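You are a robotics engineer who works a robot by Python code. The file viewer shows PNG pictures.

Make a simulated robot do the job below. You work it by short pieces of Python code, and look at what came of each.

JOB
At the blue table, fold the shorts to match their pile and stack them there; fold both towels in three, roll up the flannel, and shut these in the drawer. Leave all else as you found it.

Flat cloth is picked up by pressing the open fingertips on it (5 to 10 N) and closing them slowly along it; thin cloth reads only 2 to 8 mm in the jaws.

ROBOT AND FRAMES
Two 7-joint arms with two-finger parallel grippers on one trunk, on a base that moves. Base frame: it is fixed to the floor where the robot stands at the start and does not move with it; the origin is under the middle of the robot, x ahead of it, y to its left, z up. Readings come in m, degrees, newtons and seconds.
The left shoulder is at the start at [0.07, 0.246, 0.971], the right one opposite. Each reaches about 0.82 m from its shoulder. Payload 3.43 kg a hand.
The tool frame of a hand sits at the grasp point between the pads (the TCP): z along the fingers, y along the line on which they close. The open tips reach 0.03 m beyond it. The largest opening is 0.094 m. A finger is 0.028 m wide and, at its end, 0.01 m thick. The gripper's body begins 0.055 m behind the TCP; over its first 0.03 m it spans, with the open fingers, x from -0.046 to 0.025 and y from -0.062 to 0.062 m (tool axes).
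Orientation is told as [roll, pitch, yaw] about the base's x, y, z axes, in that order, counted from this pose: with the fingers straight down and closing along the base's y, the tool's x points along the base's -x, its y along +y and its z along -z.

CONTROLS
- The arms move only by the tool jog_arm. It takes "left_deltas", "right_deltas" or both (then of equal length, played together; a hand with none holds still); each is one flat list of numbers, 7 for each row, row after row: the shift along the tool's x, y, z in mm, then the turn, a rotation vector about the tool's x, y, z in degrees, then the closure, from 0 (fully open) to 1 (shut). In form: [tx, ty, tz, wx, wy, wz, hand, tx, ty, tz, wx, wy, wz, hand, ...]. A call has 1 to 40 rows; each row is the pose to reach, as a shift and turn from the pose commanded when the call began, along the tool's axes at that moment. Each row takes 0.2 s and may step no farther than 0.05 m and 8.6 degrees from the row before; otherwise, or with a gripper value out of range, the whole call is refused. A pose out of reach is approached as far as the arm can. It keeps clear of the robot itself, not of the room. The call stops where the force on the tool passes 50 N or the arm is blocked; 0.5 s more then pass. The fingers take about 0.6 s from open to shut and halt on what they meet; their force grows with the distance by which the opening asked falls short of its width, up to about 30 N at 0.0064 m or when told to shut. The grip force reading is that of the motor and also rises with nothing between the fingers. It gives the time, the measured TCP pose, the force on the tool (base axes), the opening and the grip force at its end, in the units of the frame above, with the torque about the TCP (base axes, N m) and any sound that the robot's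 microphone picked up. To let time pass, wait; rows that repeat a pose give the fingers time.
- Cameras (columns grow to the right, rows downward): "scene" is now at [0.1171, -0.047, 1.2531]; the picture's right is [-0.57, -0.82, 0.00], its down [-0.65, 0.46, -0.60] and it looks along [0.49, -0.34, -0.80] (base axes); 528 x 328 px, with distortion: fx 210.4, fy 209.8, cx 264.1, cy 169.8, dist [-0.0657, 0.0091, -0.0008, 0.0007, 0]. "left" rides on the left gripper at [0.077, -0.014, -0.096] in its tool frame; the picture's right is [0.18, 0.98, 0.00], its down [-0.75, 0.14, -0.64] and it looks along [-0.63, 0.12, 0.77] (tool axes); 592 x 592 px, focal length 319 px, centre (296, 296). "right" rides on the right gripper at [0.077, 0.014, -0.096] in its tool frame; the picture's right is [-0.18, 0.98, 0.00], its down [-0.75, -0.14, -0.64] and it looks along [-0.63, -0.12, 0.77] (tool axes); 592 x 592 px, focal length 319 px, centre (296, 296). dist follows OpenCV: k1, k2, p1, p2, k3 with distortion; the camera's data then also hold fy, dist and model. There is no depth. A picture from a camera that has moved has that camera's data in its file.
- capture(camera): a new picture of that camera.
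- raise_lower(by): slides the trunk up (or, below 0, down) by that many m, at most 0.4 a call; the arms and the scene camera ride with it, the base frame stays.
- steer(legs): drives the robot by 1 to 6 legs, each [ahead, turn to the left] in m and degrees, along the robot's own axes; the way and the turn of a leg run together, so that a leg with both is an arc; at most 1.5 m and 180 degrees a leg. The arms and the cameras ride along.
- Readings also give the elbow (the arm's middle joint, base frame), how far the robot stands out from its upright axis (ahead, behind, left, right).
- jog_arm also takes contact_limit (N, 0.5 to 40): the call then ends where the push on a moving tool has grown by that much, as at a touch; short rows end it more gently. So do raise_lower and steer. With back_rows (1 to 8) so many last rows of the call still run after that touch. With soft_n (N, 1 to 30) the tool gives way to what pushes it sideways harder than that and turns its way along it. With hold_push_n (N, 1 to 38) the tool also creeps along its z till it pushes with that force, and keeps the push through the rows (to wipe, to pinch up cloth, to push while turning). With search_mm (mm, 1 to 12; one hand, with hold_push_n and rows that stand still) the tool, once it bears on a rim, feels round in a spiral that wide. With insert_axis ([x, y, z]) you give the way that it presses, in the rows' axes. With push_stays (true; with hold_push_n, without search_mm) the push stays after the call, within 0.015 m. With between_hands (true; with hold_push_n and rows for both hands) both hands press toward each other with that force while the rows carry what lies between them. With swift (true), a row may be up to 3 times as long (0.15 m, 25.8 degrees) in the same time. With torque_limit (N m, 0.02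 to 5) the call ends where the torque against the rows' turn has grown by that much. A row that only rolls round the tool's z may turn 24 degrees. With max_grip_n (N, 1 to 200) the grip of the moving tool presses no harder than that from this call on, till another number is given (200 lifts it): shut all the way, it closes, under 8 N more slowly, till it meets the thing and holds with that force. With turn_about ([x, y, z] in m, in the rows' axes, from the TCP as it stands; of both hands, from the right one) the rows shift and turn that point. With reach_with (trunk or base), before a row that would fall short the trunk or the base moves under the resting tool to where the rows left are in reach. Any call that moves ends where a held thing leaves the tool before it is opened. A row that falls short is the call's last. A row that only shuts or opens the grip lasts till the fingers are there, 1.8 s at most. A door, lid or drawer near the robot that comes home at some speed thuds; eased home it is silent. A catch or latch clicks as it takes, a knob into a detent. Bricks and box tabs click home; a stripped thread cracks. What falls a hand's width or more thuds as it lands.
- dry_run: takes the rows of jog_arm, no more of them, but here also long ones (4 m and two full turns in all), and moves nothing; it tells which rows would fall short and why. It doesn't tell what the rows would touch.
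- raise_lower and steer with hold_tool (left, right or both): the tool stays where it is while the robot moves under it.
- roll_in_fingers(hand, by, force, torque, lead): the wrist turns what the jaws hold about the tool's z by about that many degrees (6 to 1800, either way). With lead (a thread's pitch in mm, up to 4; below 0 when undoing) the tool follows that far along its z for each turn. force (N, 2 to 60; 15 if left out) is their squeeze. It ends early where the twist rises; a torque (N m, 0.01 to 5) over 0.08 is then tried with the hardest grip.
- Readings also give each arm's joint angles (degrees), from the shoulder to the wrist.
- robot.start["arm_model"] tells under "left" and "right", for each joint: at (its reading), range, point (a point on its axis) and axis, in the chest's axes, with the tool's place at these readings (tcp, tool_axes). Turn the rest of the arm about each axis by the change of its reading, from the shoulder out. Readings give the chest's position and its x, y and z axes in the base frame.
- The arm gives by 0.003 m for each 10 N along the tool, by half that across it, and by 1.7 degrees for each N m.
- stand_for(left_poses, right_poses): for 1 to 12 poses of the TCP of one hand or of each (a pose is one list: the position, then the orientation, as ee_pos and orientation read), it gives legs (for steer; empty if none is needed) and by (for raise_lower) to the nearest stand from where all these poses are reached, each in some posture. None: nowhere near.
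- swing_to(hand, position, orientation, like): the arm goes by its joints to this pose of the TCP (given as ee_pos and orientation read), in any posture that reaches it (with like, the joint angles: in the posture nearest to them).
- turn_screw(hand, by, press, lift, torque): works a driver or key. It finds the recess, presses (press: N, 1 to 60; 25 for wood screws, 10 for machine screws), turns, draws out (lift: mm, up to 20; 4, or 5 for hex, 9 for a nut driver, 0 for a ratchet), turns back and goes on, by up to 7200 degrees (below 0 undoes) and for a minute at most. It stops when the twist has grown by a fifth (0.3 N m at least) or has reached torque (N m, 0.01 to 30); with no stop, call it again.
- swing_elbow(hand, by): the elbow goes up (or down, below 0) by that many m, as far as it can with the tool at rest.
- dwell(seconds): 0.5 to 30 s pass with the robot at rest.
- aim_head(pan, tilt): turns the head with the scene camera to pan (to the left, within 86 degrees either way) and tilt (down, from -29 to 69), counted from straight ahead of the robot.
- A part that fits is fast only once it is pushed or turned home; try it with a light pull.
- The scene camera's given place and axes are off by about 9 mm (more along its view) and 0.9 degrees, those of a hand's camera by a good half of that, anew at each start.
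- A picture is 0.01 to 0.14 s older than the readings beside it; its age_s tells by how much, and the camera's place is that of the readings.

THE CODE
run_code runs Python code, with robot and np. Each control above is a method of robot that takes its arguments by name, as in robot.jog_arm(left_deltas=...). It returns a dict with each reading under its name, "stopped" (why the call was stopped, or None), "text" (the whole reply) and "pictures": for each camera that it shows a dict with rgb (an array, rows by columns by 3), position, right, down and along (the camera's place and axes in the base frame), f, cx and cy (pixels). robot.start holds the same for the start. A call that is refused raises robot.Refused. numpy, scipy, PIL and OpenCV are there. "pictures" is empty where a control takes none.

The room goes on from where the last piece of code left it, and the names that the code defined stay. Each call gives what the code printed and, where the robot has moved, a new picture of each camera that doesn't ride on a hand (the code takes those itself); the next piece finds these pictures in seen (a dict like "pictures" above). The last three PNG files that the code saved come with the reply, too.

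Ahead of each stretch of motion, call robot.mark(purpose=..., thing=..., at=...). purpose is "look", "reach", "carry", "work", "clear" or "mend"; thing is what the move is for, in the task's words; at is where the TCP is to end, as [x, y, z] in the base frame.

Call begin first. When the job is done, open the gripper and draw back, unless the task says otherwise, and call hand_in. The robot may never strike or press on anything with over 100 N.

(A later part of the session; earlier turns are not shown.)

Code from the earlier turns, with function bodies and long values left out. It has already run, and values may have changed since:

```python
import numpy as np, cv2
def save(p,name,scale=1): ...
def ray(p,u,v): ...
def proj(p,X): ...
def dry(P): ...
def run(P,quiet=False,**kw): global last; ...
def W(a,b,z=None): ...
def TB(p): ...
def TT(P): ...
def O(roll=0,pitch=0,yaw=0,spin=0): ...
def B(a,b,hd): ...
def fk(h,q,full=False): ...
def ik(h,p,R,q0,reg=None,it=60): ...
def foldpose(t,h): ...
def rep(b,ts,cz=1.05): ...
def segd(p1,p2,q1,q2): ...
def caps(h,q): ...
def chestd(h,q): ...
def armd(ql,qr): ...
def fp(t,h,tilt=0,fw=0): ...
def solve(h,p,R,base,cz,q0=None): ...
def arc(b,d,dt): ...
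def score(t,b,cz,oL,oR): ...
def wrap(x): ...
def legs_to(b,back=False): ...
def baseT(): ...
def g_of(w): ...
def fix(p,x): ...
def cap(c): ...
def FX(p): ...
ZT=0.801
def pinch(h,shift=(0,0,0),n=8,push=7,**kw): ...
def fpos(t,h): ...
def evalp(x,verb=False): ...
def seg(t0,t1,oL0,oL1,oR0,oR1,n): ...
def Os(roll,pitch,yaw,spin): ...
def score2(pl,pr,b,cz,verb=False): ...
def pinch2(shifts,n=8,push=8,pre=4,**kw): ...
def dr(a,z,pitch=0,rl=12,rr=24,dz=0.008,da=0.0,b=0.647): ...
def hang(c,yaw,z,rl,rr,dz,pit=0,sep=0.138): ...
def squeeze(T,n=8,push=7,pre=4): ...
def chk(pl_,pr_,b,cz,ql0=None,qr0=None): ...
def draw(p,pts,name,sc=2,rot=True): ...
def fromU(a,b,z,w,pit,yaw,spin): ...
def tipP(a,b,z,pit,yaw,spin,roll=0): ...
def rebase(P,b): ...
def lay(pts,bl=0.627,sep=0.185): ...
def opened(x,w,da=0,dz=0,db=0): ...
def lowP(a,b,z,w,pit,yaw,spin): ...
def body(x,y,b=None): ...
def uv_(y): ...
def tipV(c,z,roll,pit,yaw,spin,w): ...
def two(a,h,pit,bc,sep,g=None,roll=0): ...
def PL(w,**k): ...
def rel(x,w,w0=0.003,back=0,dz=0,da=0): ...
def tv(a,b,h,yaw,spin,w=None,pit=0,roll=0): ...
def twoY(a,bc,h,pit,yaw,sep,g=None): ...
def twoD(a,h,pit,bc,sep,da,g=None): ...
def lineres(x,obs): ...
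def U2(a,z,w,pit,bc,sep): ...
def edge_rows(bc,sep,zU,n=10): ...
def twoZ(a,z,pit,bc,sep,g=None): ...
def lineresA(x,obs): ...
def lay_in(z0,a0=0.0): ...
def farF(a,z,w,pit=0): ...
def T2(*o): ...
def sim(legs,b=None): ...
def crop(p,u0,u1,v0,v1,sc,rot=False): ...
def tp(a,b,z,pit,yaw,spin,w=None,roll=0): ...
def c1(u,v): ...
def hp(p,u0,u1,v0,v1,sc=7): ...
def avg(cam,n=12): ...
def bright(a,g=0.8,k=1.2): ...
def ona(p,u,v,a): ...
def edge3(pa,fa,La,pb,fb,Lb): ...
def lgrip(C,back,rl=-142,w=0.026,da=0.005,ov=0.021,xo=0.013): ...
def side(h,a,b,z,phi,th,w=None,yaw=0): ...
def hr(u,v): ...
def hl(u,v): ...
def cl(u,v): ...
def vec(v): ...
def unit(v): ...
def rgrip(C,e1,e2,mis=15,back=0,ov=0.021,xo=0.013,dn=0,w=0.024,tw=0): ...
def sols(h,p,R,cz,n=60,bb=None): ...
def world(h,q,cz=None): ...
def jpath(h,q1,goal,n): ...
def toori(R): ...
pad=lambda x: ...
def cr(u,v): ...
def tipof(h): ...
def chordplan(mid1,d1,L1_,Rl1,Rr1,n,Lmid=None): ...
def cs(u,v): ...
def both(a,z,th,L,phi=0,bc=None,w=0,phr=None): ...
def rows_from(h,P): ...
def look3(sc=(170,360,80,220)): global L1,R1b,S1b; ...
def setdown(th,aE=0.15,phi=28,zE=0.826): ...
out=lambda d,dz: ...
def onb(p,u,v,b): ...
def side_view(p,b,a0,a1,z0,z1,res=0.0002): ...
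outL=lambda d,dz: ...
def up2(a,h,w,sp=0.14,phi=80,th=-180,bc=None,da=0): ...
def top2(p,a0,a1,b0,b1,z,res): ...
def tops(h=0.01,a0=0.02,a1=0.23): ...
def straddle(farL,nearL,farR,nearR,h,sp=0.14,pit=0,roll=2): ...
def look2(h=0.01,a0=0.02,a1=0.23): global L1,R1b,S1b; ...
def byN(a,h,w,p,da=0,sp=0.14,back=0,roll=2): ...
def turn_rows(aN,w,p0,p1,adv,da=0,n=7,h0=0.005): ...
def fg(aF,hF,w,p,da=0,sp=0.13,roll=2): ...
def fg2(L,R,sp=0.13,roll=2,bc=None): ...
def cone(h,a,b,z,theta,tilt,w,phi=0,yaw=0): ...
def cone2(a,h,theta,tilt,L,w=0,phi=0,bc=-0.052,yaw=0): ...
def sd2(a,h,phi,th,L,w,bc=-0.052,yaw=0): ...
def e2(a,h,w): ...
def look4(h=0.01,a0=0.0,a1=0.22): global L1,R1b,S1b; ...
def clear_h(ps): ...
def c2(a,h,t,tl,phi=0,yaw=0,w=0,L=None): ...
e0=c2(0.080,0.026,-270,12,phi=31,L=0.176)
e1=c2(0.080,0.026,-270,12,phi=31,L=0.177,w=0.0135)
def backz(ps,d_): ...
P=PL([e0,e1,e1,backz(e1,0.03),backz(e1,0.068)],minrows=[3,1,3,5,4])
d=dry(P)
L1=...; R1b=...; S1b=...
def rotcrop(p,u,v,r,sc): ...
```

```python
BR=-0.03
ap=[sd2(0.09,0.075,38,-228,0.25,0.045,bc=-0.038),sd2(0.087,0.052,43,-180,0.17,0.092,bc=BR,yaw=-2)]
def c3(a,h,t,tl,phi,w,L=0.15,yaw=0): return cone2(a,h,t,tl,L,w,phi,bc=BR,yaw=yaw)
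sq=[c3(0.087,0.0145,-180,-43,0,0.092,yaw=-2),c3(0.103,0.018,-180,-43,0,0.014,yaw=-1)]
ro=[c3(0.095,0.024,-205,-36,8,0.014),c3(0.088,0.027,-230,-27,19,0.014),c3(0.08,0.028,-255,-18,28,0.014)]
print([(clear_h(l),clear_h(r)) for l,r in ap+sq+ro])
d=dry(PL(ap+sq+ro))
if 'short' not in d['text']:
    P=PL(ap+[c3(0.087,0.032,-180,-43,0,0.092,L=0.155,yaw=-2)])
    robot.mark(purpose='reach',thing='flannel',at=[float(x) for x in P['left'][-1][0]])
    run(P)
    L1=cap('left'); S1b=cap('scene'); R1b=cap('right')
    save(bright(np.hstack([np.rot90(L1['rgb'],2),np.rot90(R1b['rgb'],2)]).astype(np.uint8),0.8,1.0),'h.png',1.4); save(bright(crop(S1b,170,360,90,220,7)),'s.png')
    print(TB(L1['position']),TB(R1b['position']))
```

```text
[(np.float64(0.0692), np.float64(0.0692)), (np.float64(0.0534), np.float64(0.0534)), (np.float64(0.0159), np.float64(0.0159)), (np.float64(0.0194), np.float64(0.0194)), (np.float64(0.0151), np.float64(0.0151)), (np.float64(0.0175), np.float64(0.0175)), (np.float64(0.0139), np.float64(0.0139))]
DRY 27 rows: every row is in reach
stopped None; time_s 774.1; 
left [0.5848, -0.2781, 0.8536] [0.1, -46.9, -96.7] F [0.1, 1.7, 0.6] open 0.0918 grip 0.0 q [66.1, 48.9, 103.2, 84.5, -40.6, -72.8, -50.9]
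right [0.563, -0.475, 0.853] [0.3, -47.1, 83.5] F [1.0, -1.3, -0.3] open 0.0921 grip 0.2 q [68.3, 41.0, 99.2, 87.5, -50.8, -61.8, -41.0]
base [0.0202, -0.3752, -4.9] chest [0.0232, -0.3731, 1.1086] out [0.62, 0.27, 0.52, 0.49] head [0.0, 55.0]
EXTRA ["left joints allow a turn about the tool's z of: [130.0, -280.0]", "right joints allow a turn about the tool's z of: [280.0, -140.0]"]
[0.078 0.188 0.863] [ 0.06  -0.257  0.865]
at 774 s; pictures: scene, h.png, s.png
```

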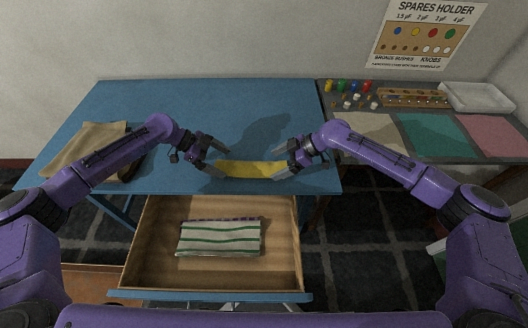

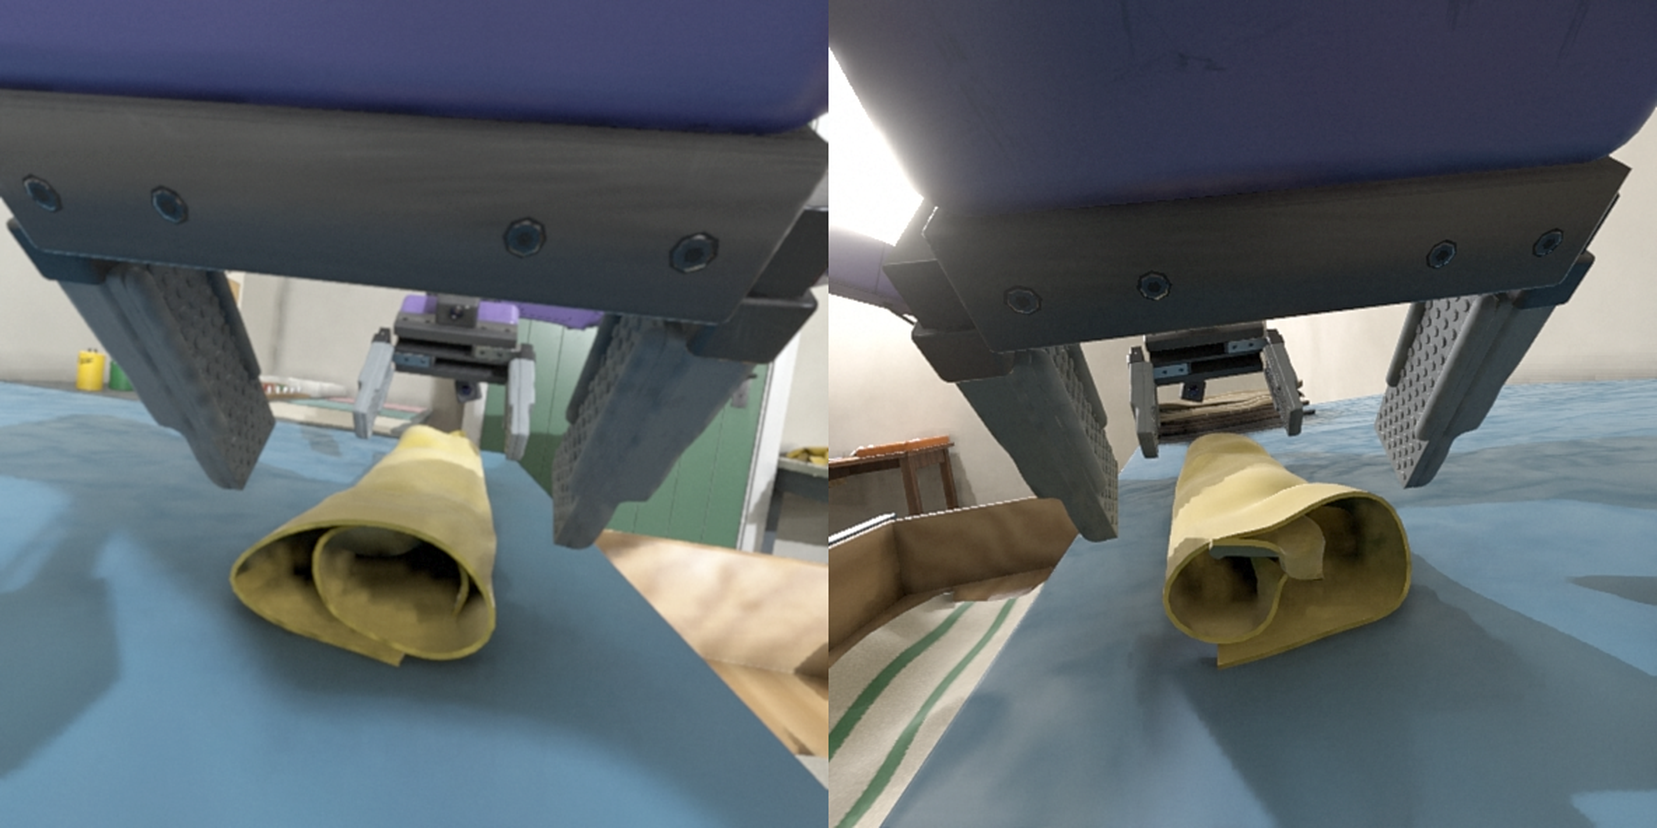

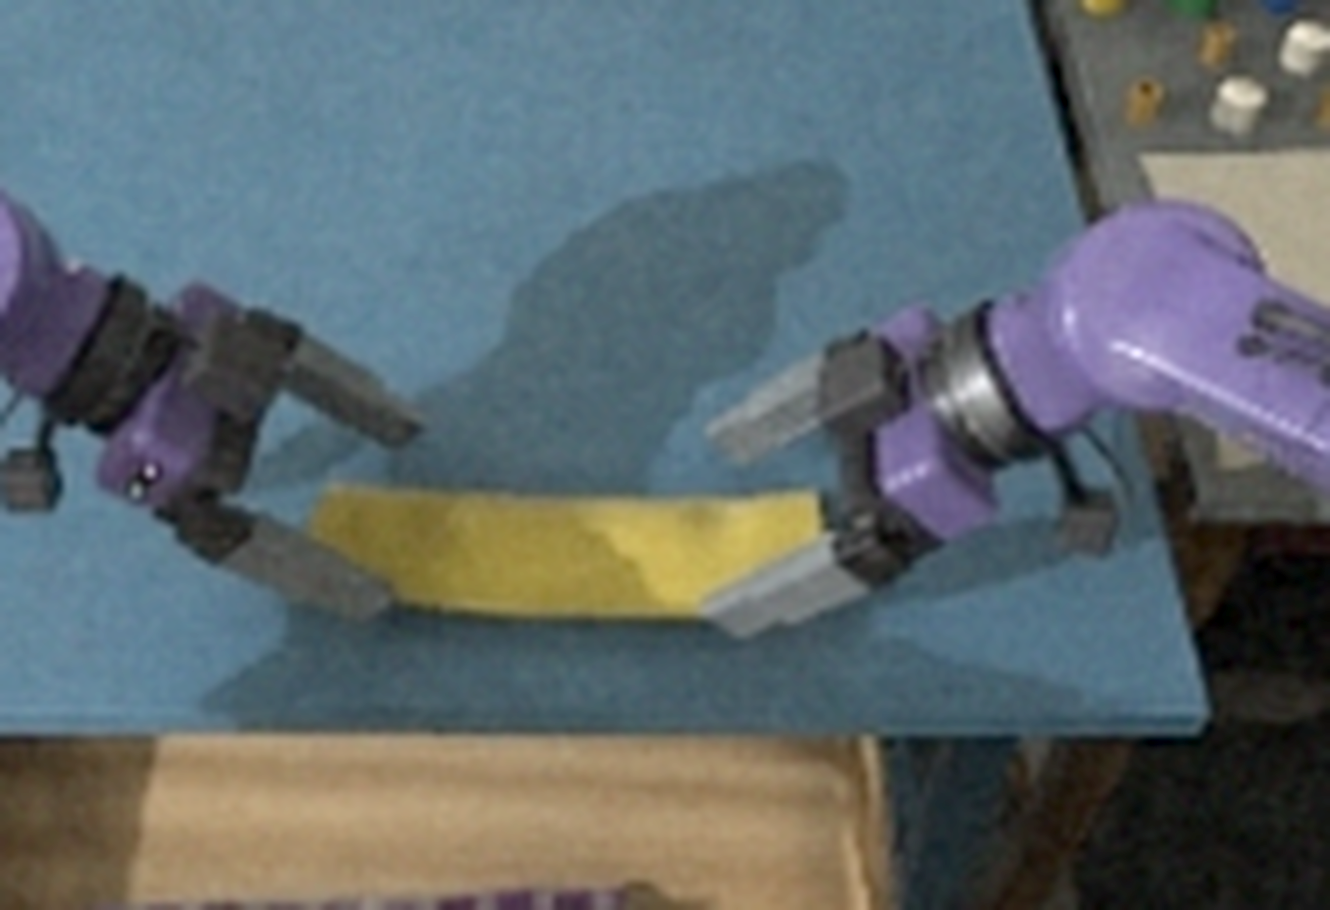

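```python
def ends(a0=0.03,a1=0.15,bl=0.095,br=-0.157,z1=0.055,res=0.00016):
    im=np.hstack([side_view(L1,bl,a0,a1,ZT-0.008,ZT+z1,res),side_view(R1b,br,a0,a1,ZT-0.008,ZT+z1,res)]); return bright(im,0.8,1.0)
save(ends(),'t.png')
save(bright(np.hstack([rotcrop(L1,332,180,110,4),rotcrop(R1b,262,190,110,4)]),0.55,1.05),'h.png')
```

```text
at 774 s; pictures: t.png, h.png
```

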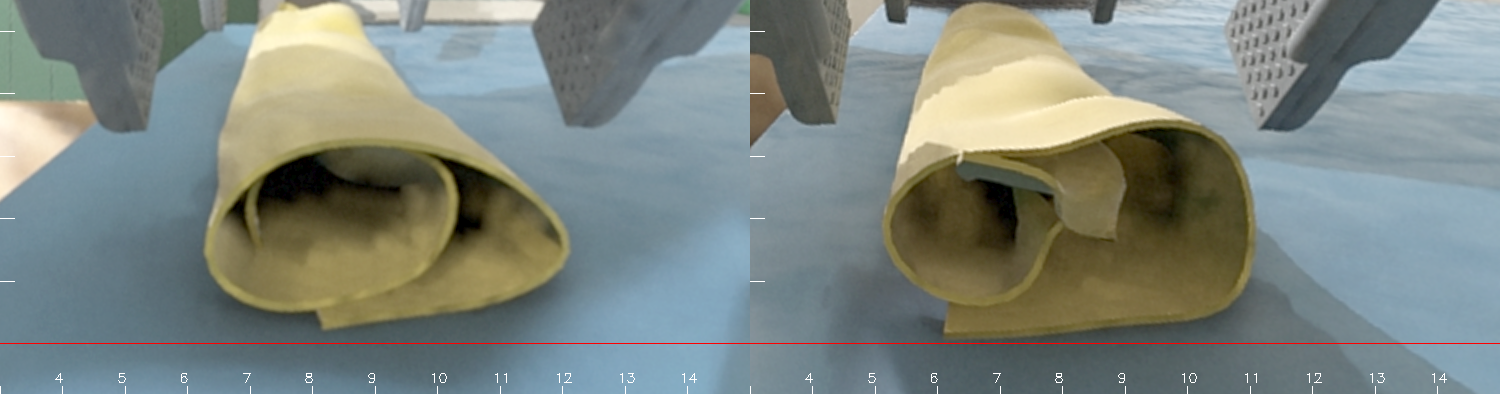

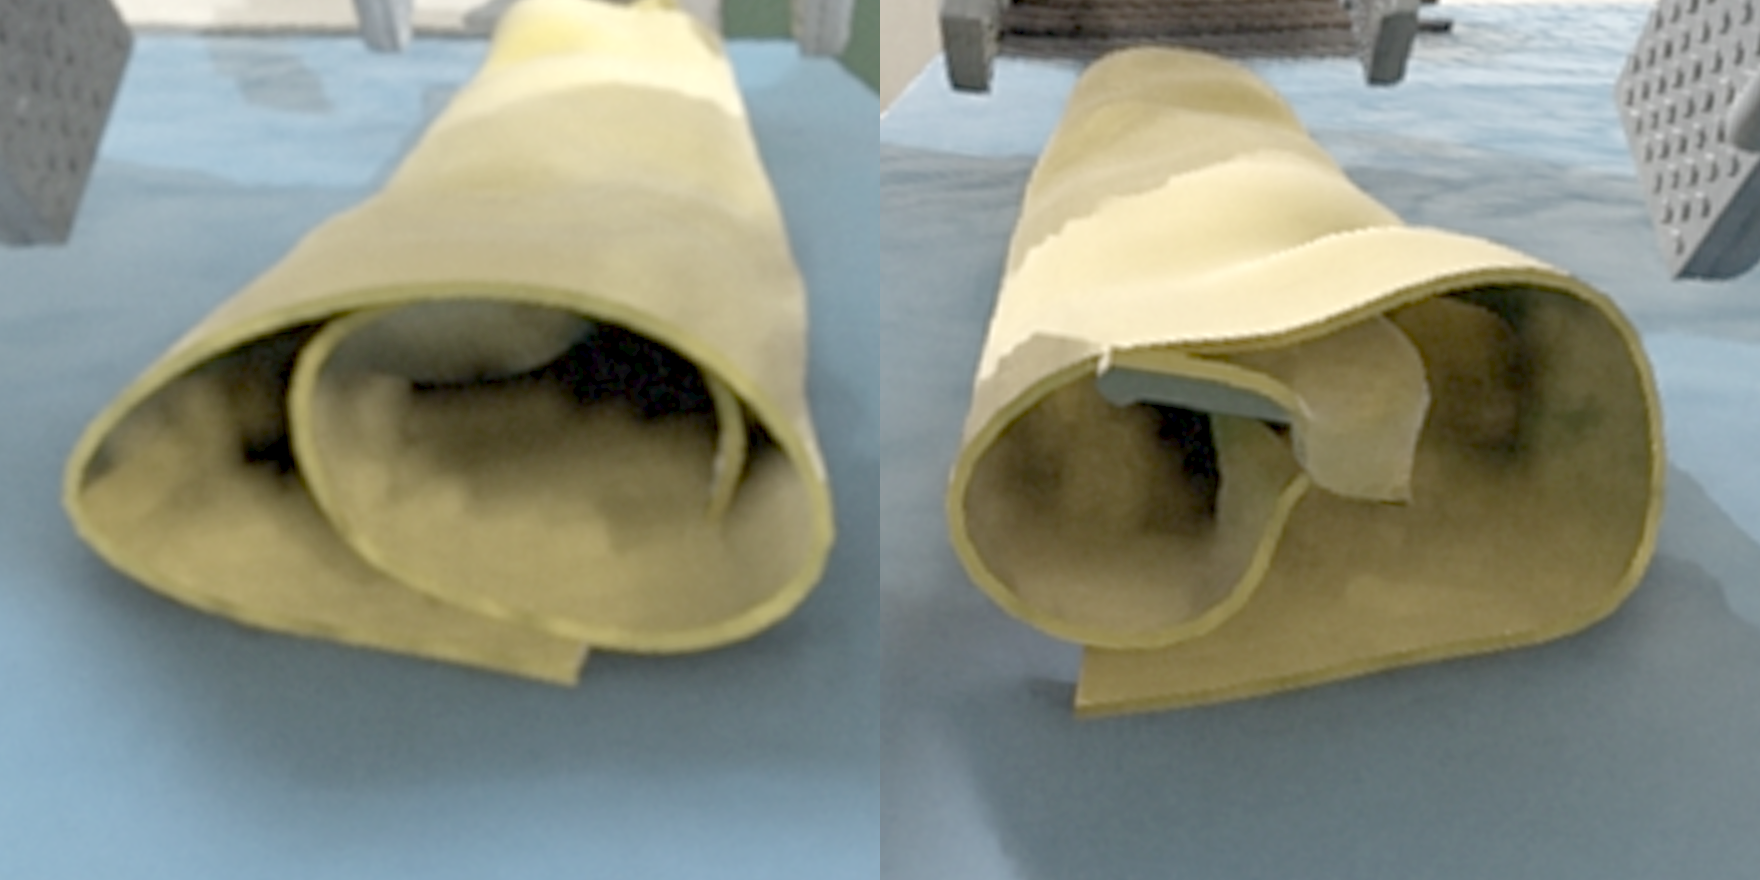

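```python
P=PL([c3(0.085,0.0155,-180,-43,0,0.086,yaw=-2.5),c3(0.083,0.015,-180,-43,0,0.060,yaw=-2.5),c3(0.094,0.016,-180,-43,0,0.034,yaw=-2.5),c3(0.101,0.019,-180,-43,0,0.018,yaw=-2.5)],minrows=[2,3,5,4]); d=dry(P)
def look5(**k):
    global L1,S1b,R1b
    L1=cap('left'); S1b=cap('scene'); R1b=cap('right')
    save(bright(np.hstack([rotcrop(L1,315,195,150,3),rotcrop(R1b,277,195,150,3)]),0.65,1.05),'h.png'); save(bright(crop(S1b,170,360,90,220,7)),'s.png'); save(ends(**k),'t.png')
if 'short' not in d['text']:
    robot.mark(purpose='work',thing='flannel',at=[float(x) for x in P['left'][-1][0]])
    run(P); look5(z1=0.07)
```

```text
DRY 14 rows: every row is in reach
stopped None; time_s 782.7; 
left [0.6007, -0.2807, 0.8408] [-0.4, -47.1, -96.4] F [0.1, 1.4, 0.2] open 0.0167 grip 0.1 q [64.8, 45.1, 104.5, 78.2, -40.3, -74.7, -52.9]
right [0.5774, -0.4743, 0.8406] [-0.2, -46.6, 83.5] F [1.4, -0.1, 0.7] open 0.0167 grip 1.3 q [68.2, 38.3, 98.4, 82.8, -50.5, -61.4, -43.5]
base [0.0202, -0.3752, -4.9] chest [0.0235, -0.3731, 1.1098] out [0.63, 0.27, 0.5, 0.47] head [0.0, 55.0]
EXTRA ["left joints allow a turn about the tool's z of: [130.0, -280.0]", "right joints allow a turn about the tool's z of: [280.0, -140.0]"]
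at 783 s; pictures: scene, h.png, s.png, t.png
```

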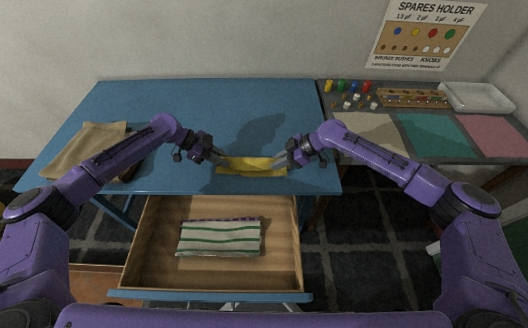

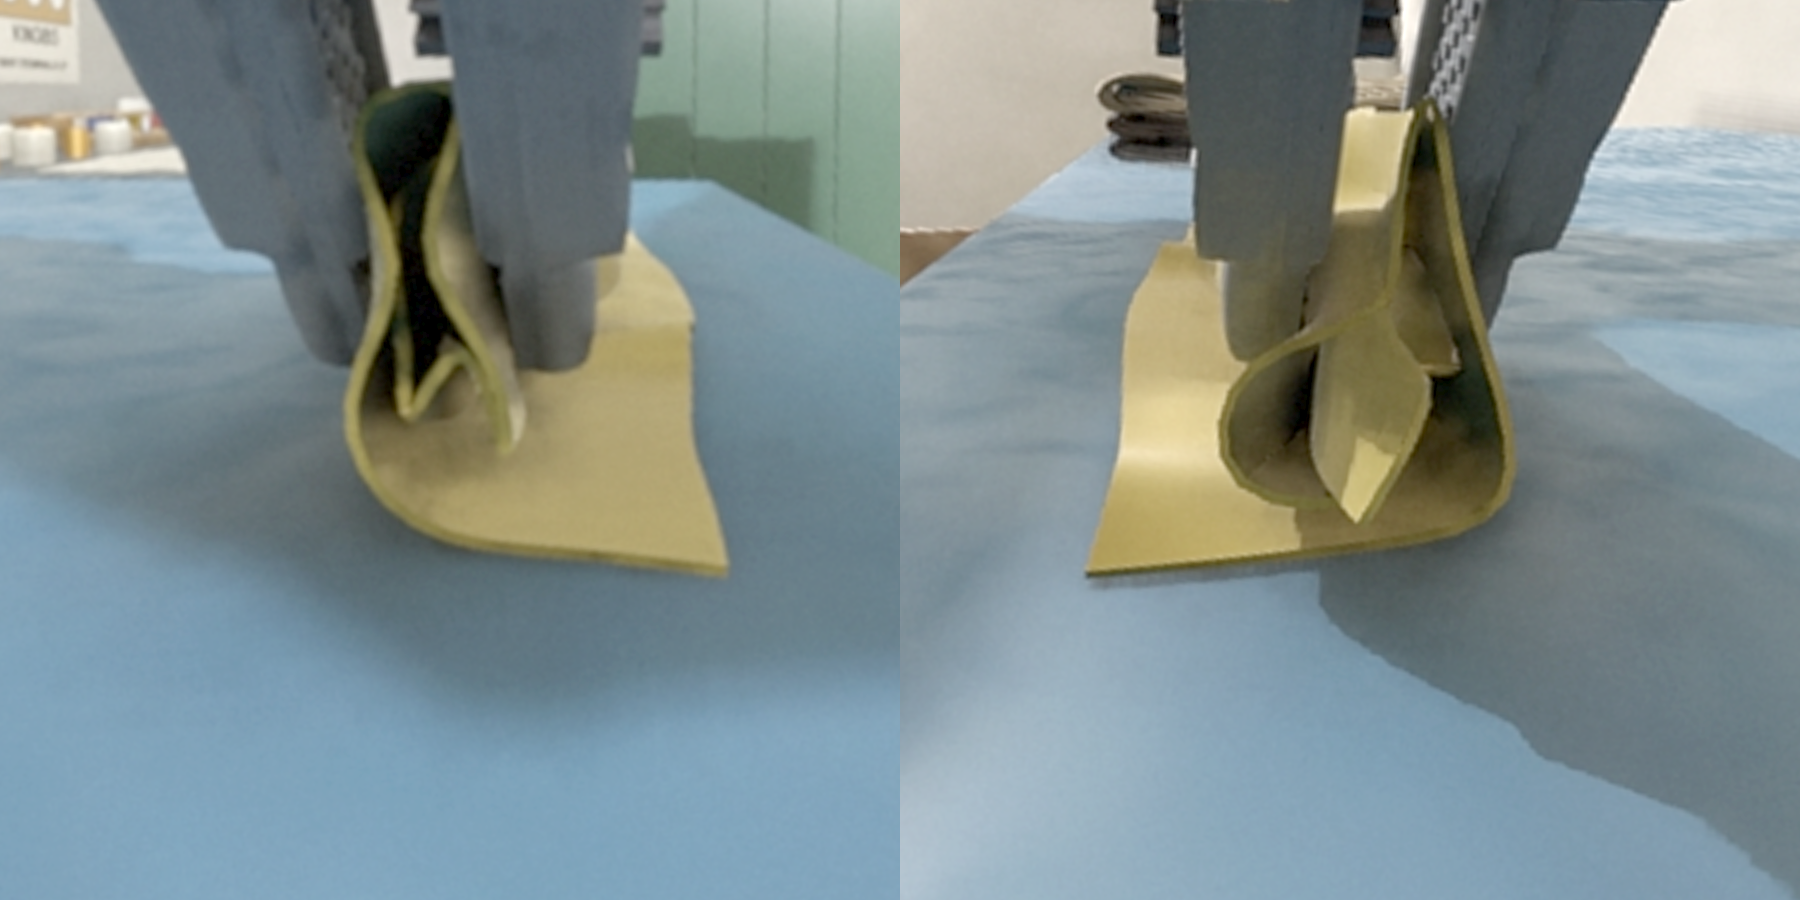

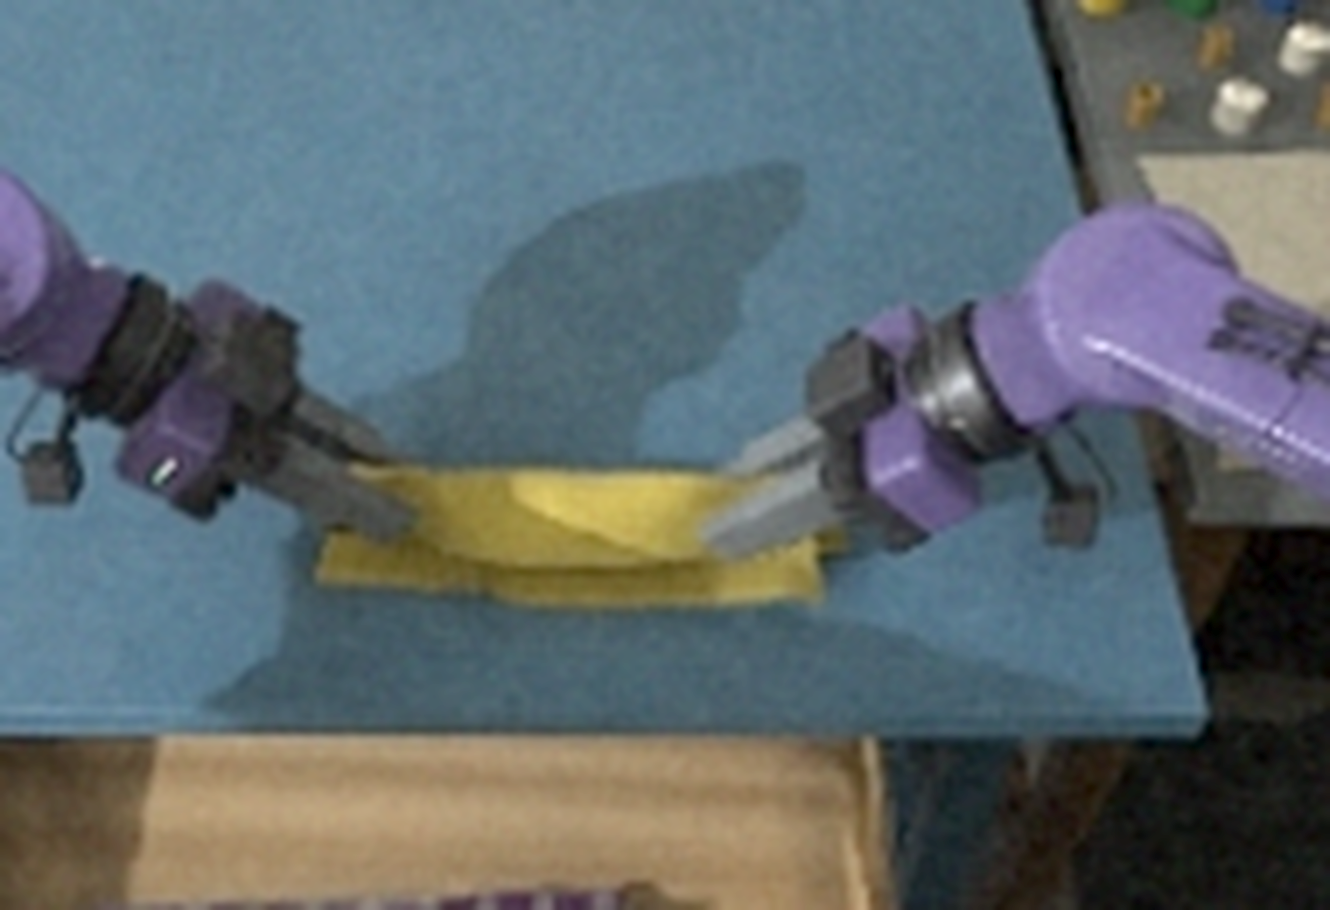

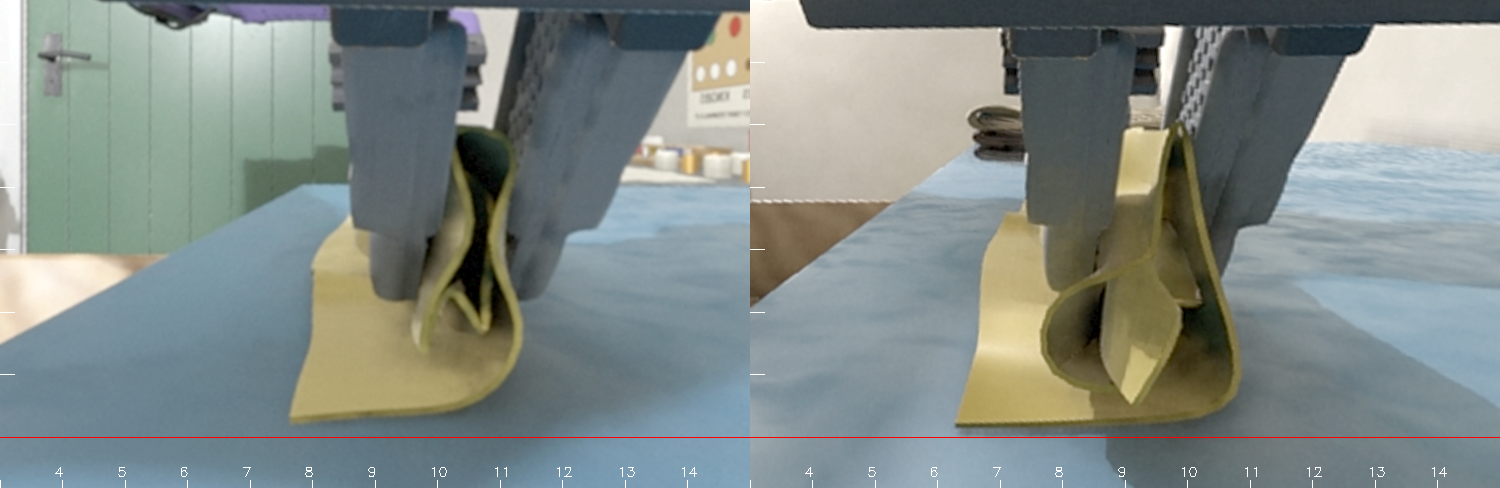

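```python
ro=[c3(0.101,0.022,-205,-38,5,0.015,yaw=-2),c3(0.100,0.024,-228,-30,15,0.015,yaw=-1.5),c3(0.099,0.025,-252,-20,24,0.015,yaw=-1)]
print([(clear_h(l),clear_h(r)) for l,r in ro])
P=PL(ro,ang=6); d=dry(P)
def look6(**k):
    global L1,S1b,R1b
    L1=cap('left'); S1b=cap('scene'); R1b=cap('right')
    save(bright(np.hstack([rotcrop(L1,300,200,150,3),rotcrop(R1b,292,200,150,3)]),0.65,1.05),'h.png'); save(bright(crop(S1b,170,360,90,220,7)),'s.png')
if 'short' not in d['text']:
    run(P); look6()
```

```text
[(np.float64(0.0101), np.float64(0.0101)), (np.float64(0.0124), np.float64(0.0124)), (np.float64(0.0052), np.float64(0.0052))]
DRY 14 rows: every row is in reach
stopped None; time_s 786.1; 
left [0.5854, -0.2775, 0.8401] [61.3, -7.0, -159.9] F [0.3, 3.8, 0.7] open 0.0153 grip 1.1 q [41.6, 54.8, 122.5, 96.5, -54.1, -45.0, -131.6]
right [0.5669, -0.4755, 0.8406] [-61.6, -7.1, 148.6] F [1.3, -1.6, -0.2] open 0.0143 grip 0.1 q [52.6, 47.5, 107.6, 98.3, -69.8, -31.7, -117.6]
base [0.0202, -0.3752, -4.9] chest [0.0233, -0.3731, 1.1095] out [0.61, 0.27, 0.55, 0.52] head [0.0, 55.0]
EXTRA ["left joints allow a turn about the tool's z of: [50.0, -360.0]", "right joints allow a turn about the tool's z of: [360.0, -60.0]"]
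at 786 s; pictures: scene, h.png, s.png
```

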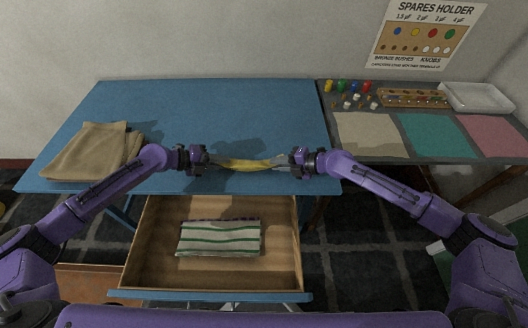

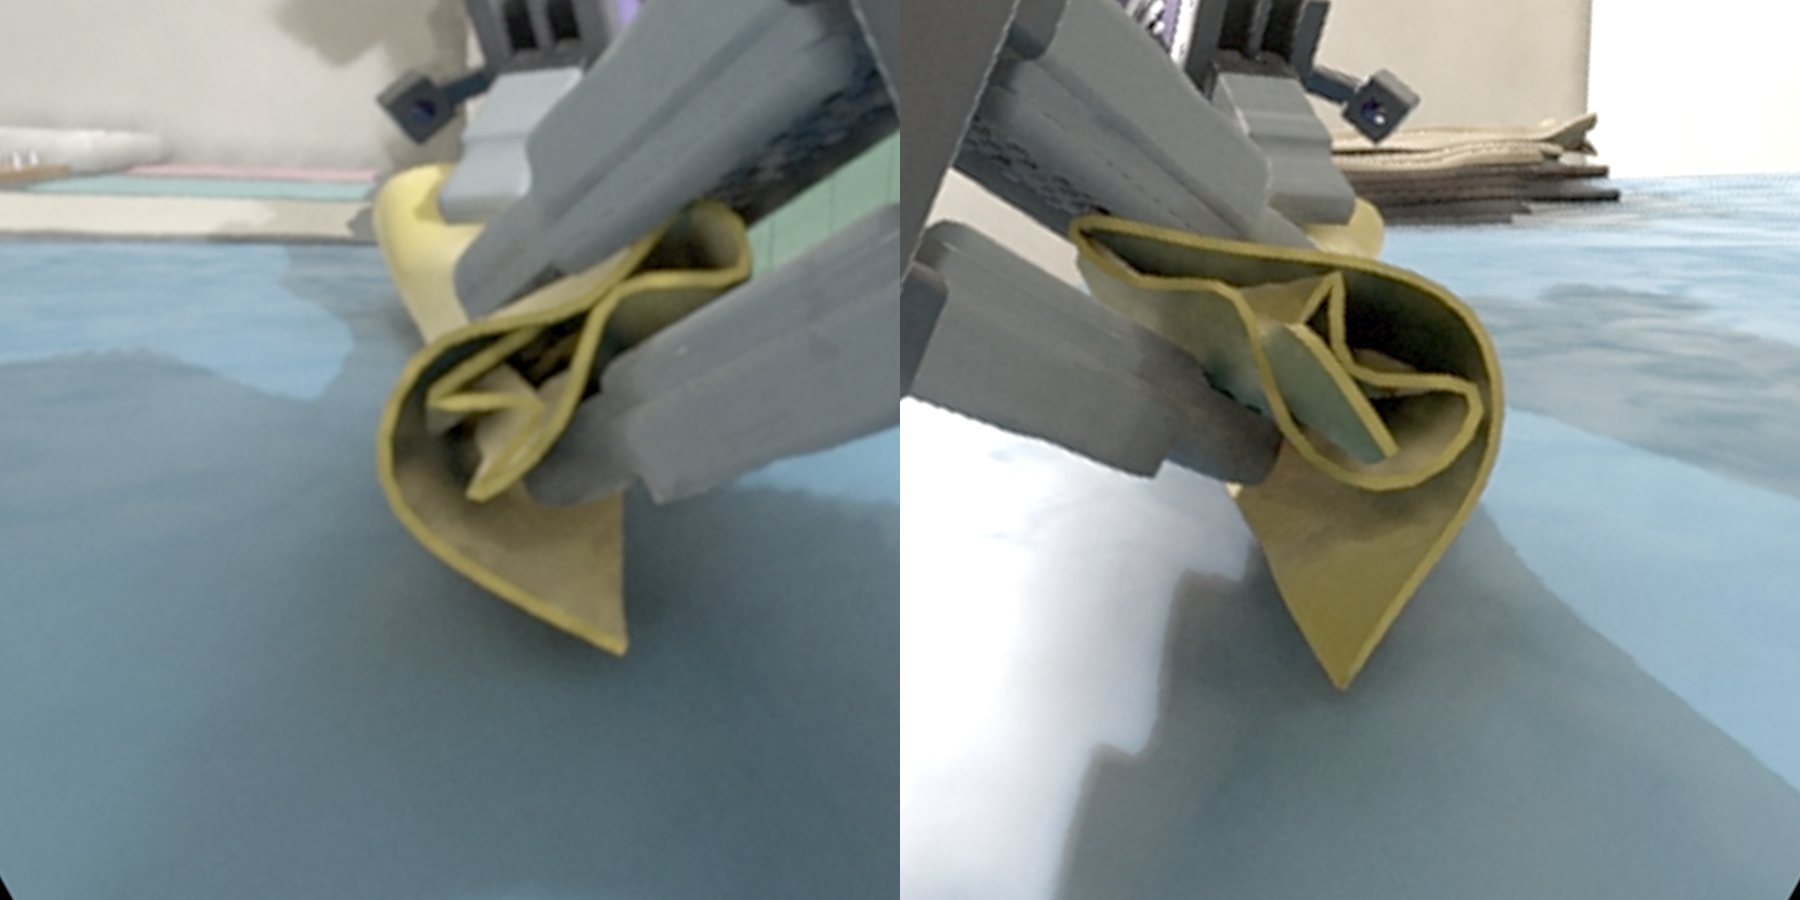

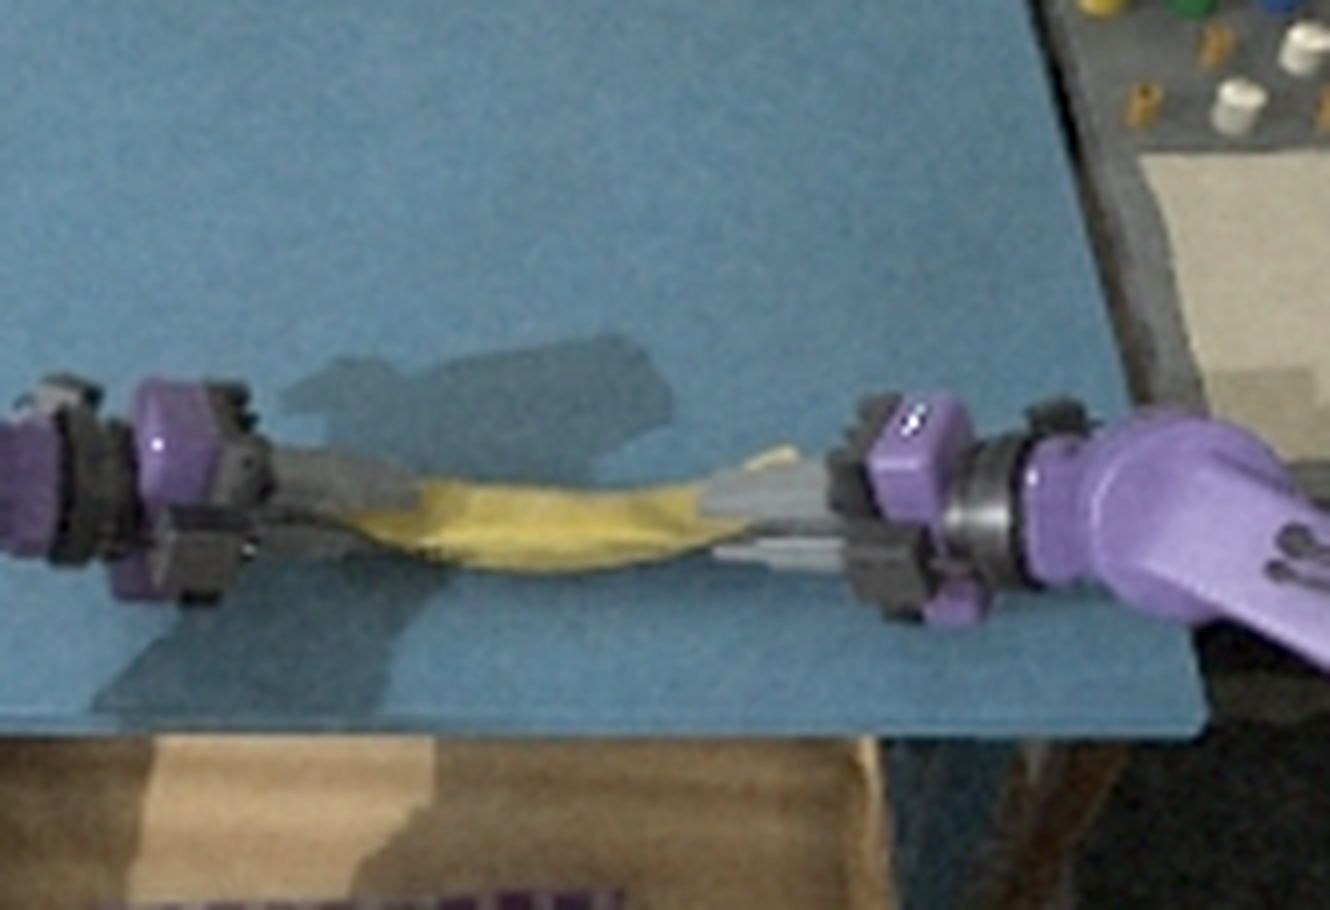

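```python
r1=c3(0.098,0.031,-256,-19,25,0.030,L=0.155,yaw=-1); r2=c3(0.097,0.033,-256,-17,25,0.032,L=0.22,yaw=-1); r3=c3(0.096,0.042,-252,-17,26,0.034,L=0.31,yaw=-1)
print([(clear_h(l),clear_h(r)) for l,r in (r1,r2,r3)])
P=PL([r1,r1,r2,r3],minrows=[2,1,5,4]); d=dry(P)
if 'short' not in d['text']:
    robot.mark(purpose='clear',thing='flannel',at=[float(x) for x in P['left'][-1][0]])
    run(P)
    L1=cap('left'); S1b=cap('scene'); R1b=cap('right')
    def at_(p,a,b,h): return proj(p,np.array([W(a,b,ZT+h)]))[0]
    save(bright(np.hstack([rotcrop(L1,*at_(L1,0.1,0.095,0.017),100,4),rotcrop(R1b,*at_(R1b,0.095,-0.157,0.017),100,4)]),0.6,1.05),'h.png'); save(bright(crop(S1b,170,360,90,220,7)),'s.png'); save(ends(0.04,0.16),'t.png')
```

```text
[(np.float64(0.0113), np.float64(0.0113)), (np.float64(0.0126), np.float64(0.0126)), (np.float64(0.0247), np.float64(0.0247))]
DRY 12 rows: every row is in reach
stopped None; time_s 789.0; 
left [0.5915, -0.1979, 0.8582] [59.2, -8.1, -161.8] F [0.6, 3.7, 0.5] open 0.0333 grip 0.0 q [43.8, 62.7, 123.8, 92.4, -38.5, -57.5, -137.7]
right [0.5585, -0.5558, 0.8583] [-59.5, -7.9, 151.5] F [1.0, -0.8, 0.9] open 0.0333 grip 0.1 q [50.3, 56.8, 114.6, 98.1, -51.4, -45.3, -128.6]
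base [0.0202, -0.3752, -4.9] chest [0.0233, -0.3731, 1.1094] out [0.61, 0.27, 0.56, 0.55] head [0.0, 55.0]
EXTRA ["left joints allow a turn about the tool's z of: [40.0, -360.0]", "right joints allow a turn about the tool's z of: [360.0, -50.0]"]
at 789 s; pictures: scene, h.png, s.png, t.png
```

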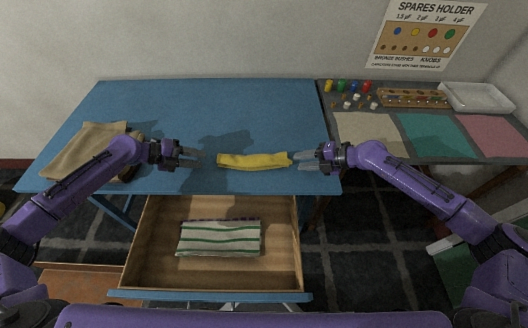

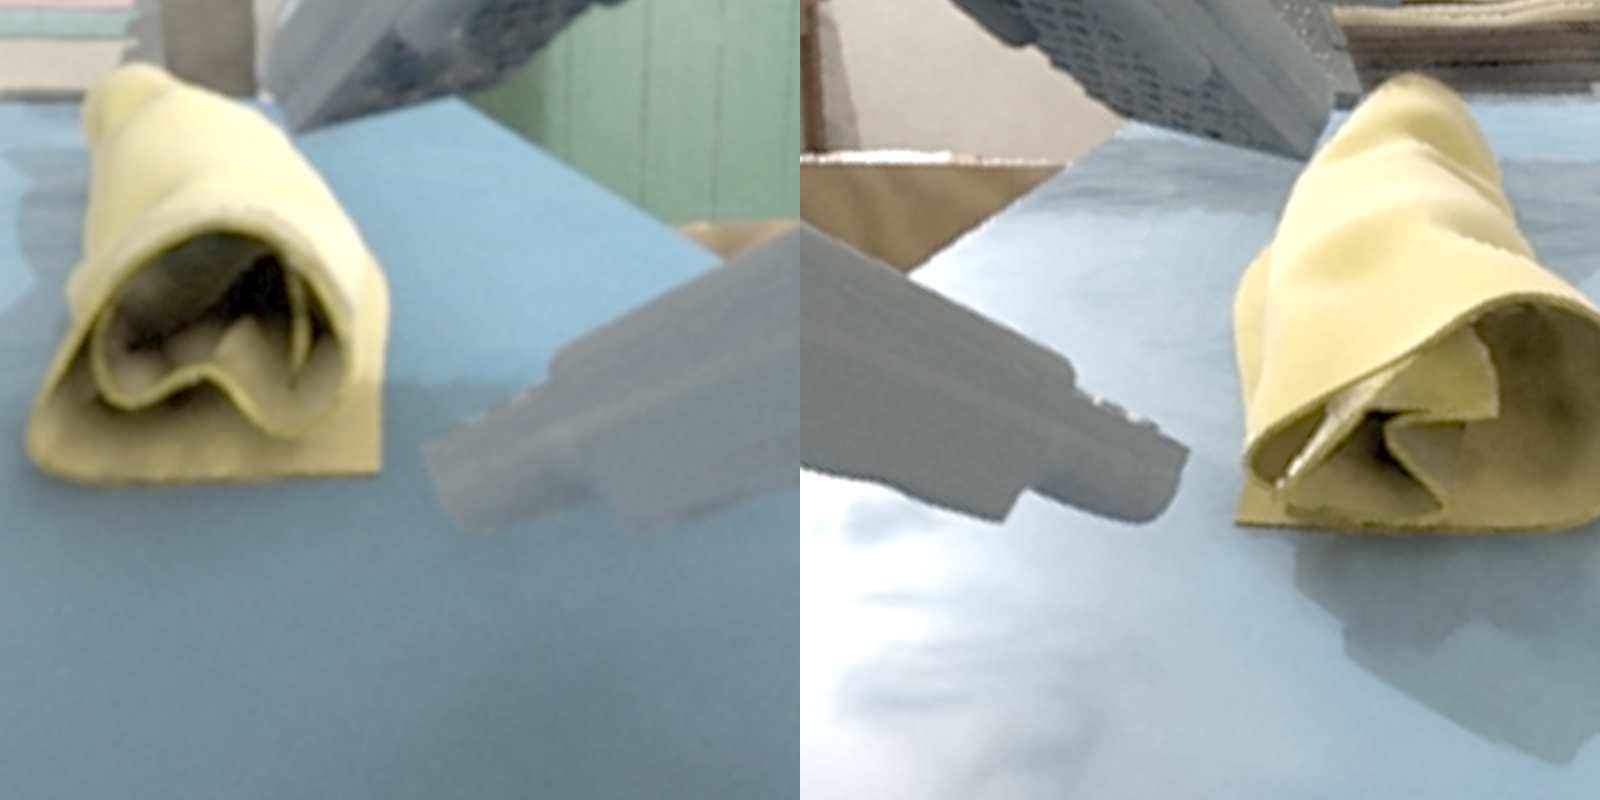

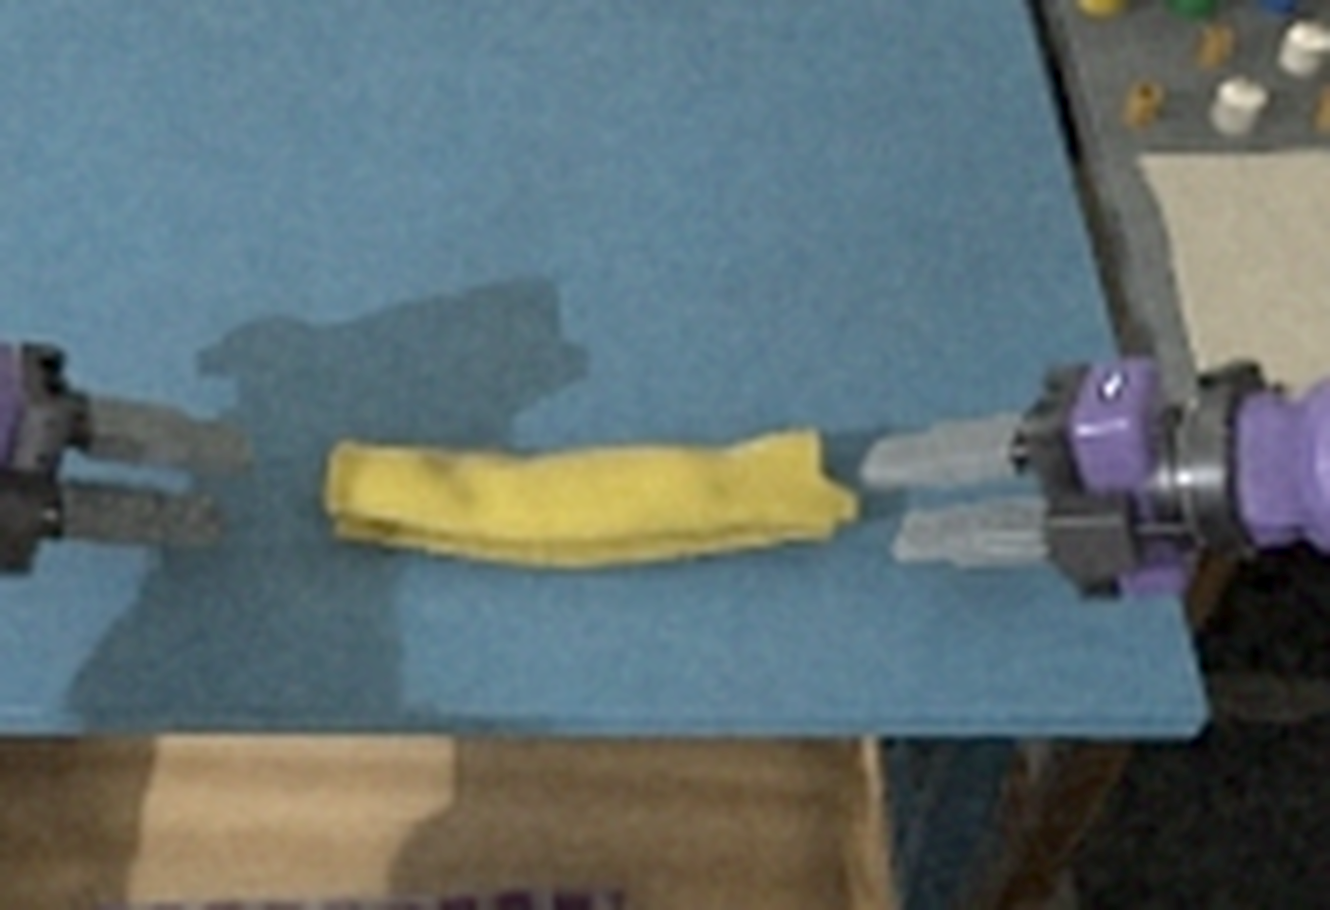

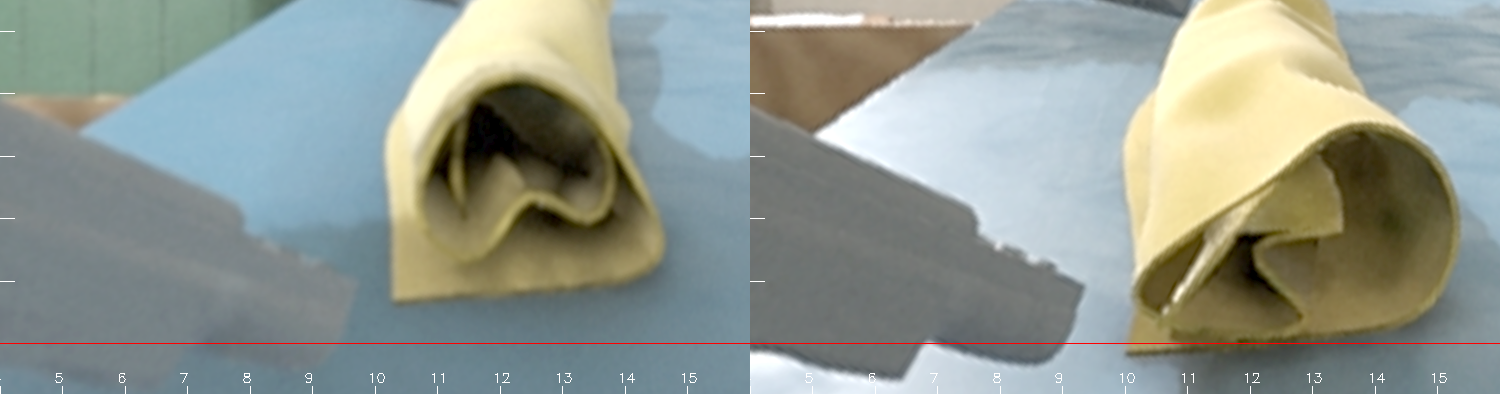

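```python
save(top2(S1b,0.04,0.20,-0.22,0.13,ZT+0.016,0.0003),'s2.png')
BR=-0.038
def v2(a,z,w,lean=9,sp=0.125,bc=None,da=0):
    "both hands upright, jaws across the roll; lean = top away from me"
    bc=BR if bc is None else bc
    return tp(a+da,bc+sp/2,z,lean,0,-90,w,roll=-2),tp(a-da,bc-sp/2,z,lean,0,90,w,roll=2)
ap=[sd2(0.105,0.075,52,-218,0.25,0.05,bc=BR),v2(0.118,ZT+0.062,0.074)]
d=dry(PL(ap+[v2(0.118,ZT+0.011,0.074),v2(0.118,ZT+0.015,0.019),v2(0.09,ZT+0.10,0.019)]))
if 'short' not in d['text']:
    P=PL(ap); robot.mark(purpose='reach',thing='flannel',at=[float(x) for x in P['left'][-1][0]])
    run(P); BCc=BR; look3(); tops(0.016,0.03,0.21)
```

```text
DRY 20 rows: every row is in reach
stopped None; time_s 792.2; 
left [0.615, -0.3236, 0.8938] [-8.9, -2.2, -93.9] F [-0.1, -0.6, -0.9] open 0.0741 grip 0.1 q [91.0, 19.6, 83.2, 63.5, -43.5, -108.7, -11.1]
right [0.6047, -0.4505, 0.8919] [9.3, -2.2, 85.1] F [0.7, -0.3, -0.2] open 0.0741 grip 0.0 q [93.1, 6.4, 77.7, 52.5, -38.6, -106.0, -12.2]
base [0.0202, -0.3752, -4.9] chest [0.0237, -0.373, 1.1094] out [0.67, 0.27, 0.39, 0.32] head [0.0, 55.0]
EXTRA ["left joints allow a turn about the tool's z of: [190.0, -230.0]", "right joints allow a turn about the tool's z of: [210.0, -170.0]"]
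at 792 s; pictures: scene, h.png, s.png, t.png
```

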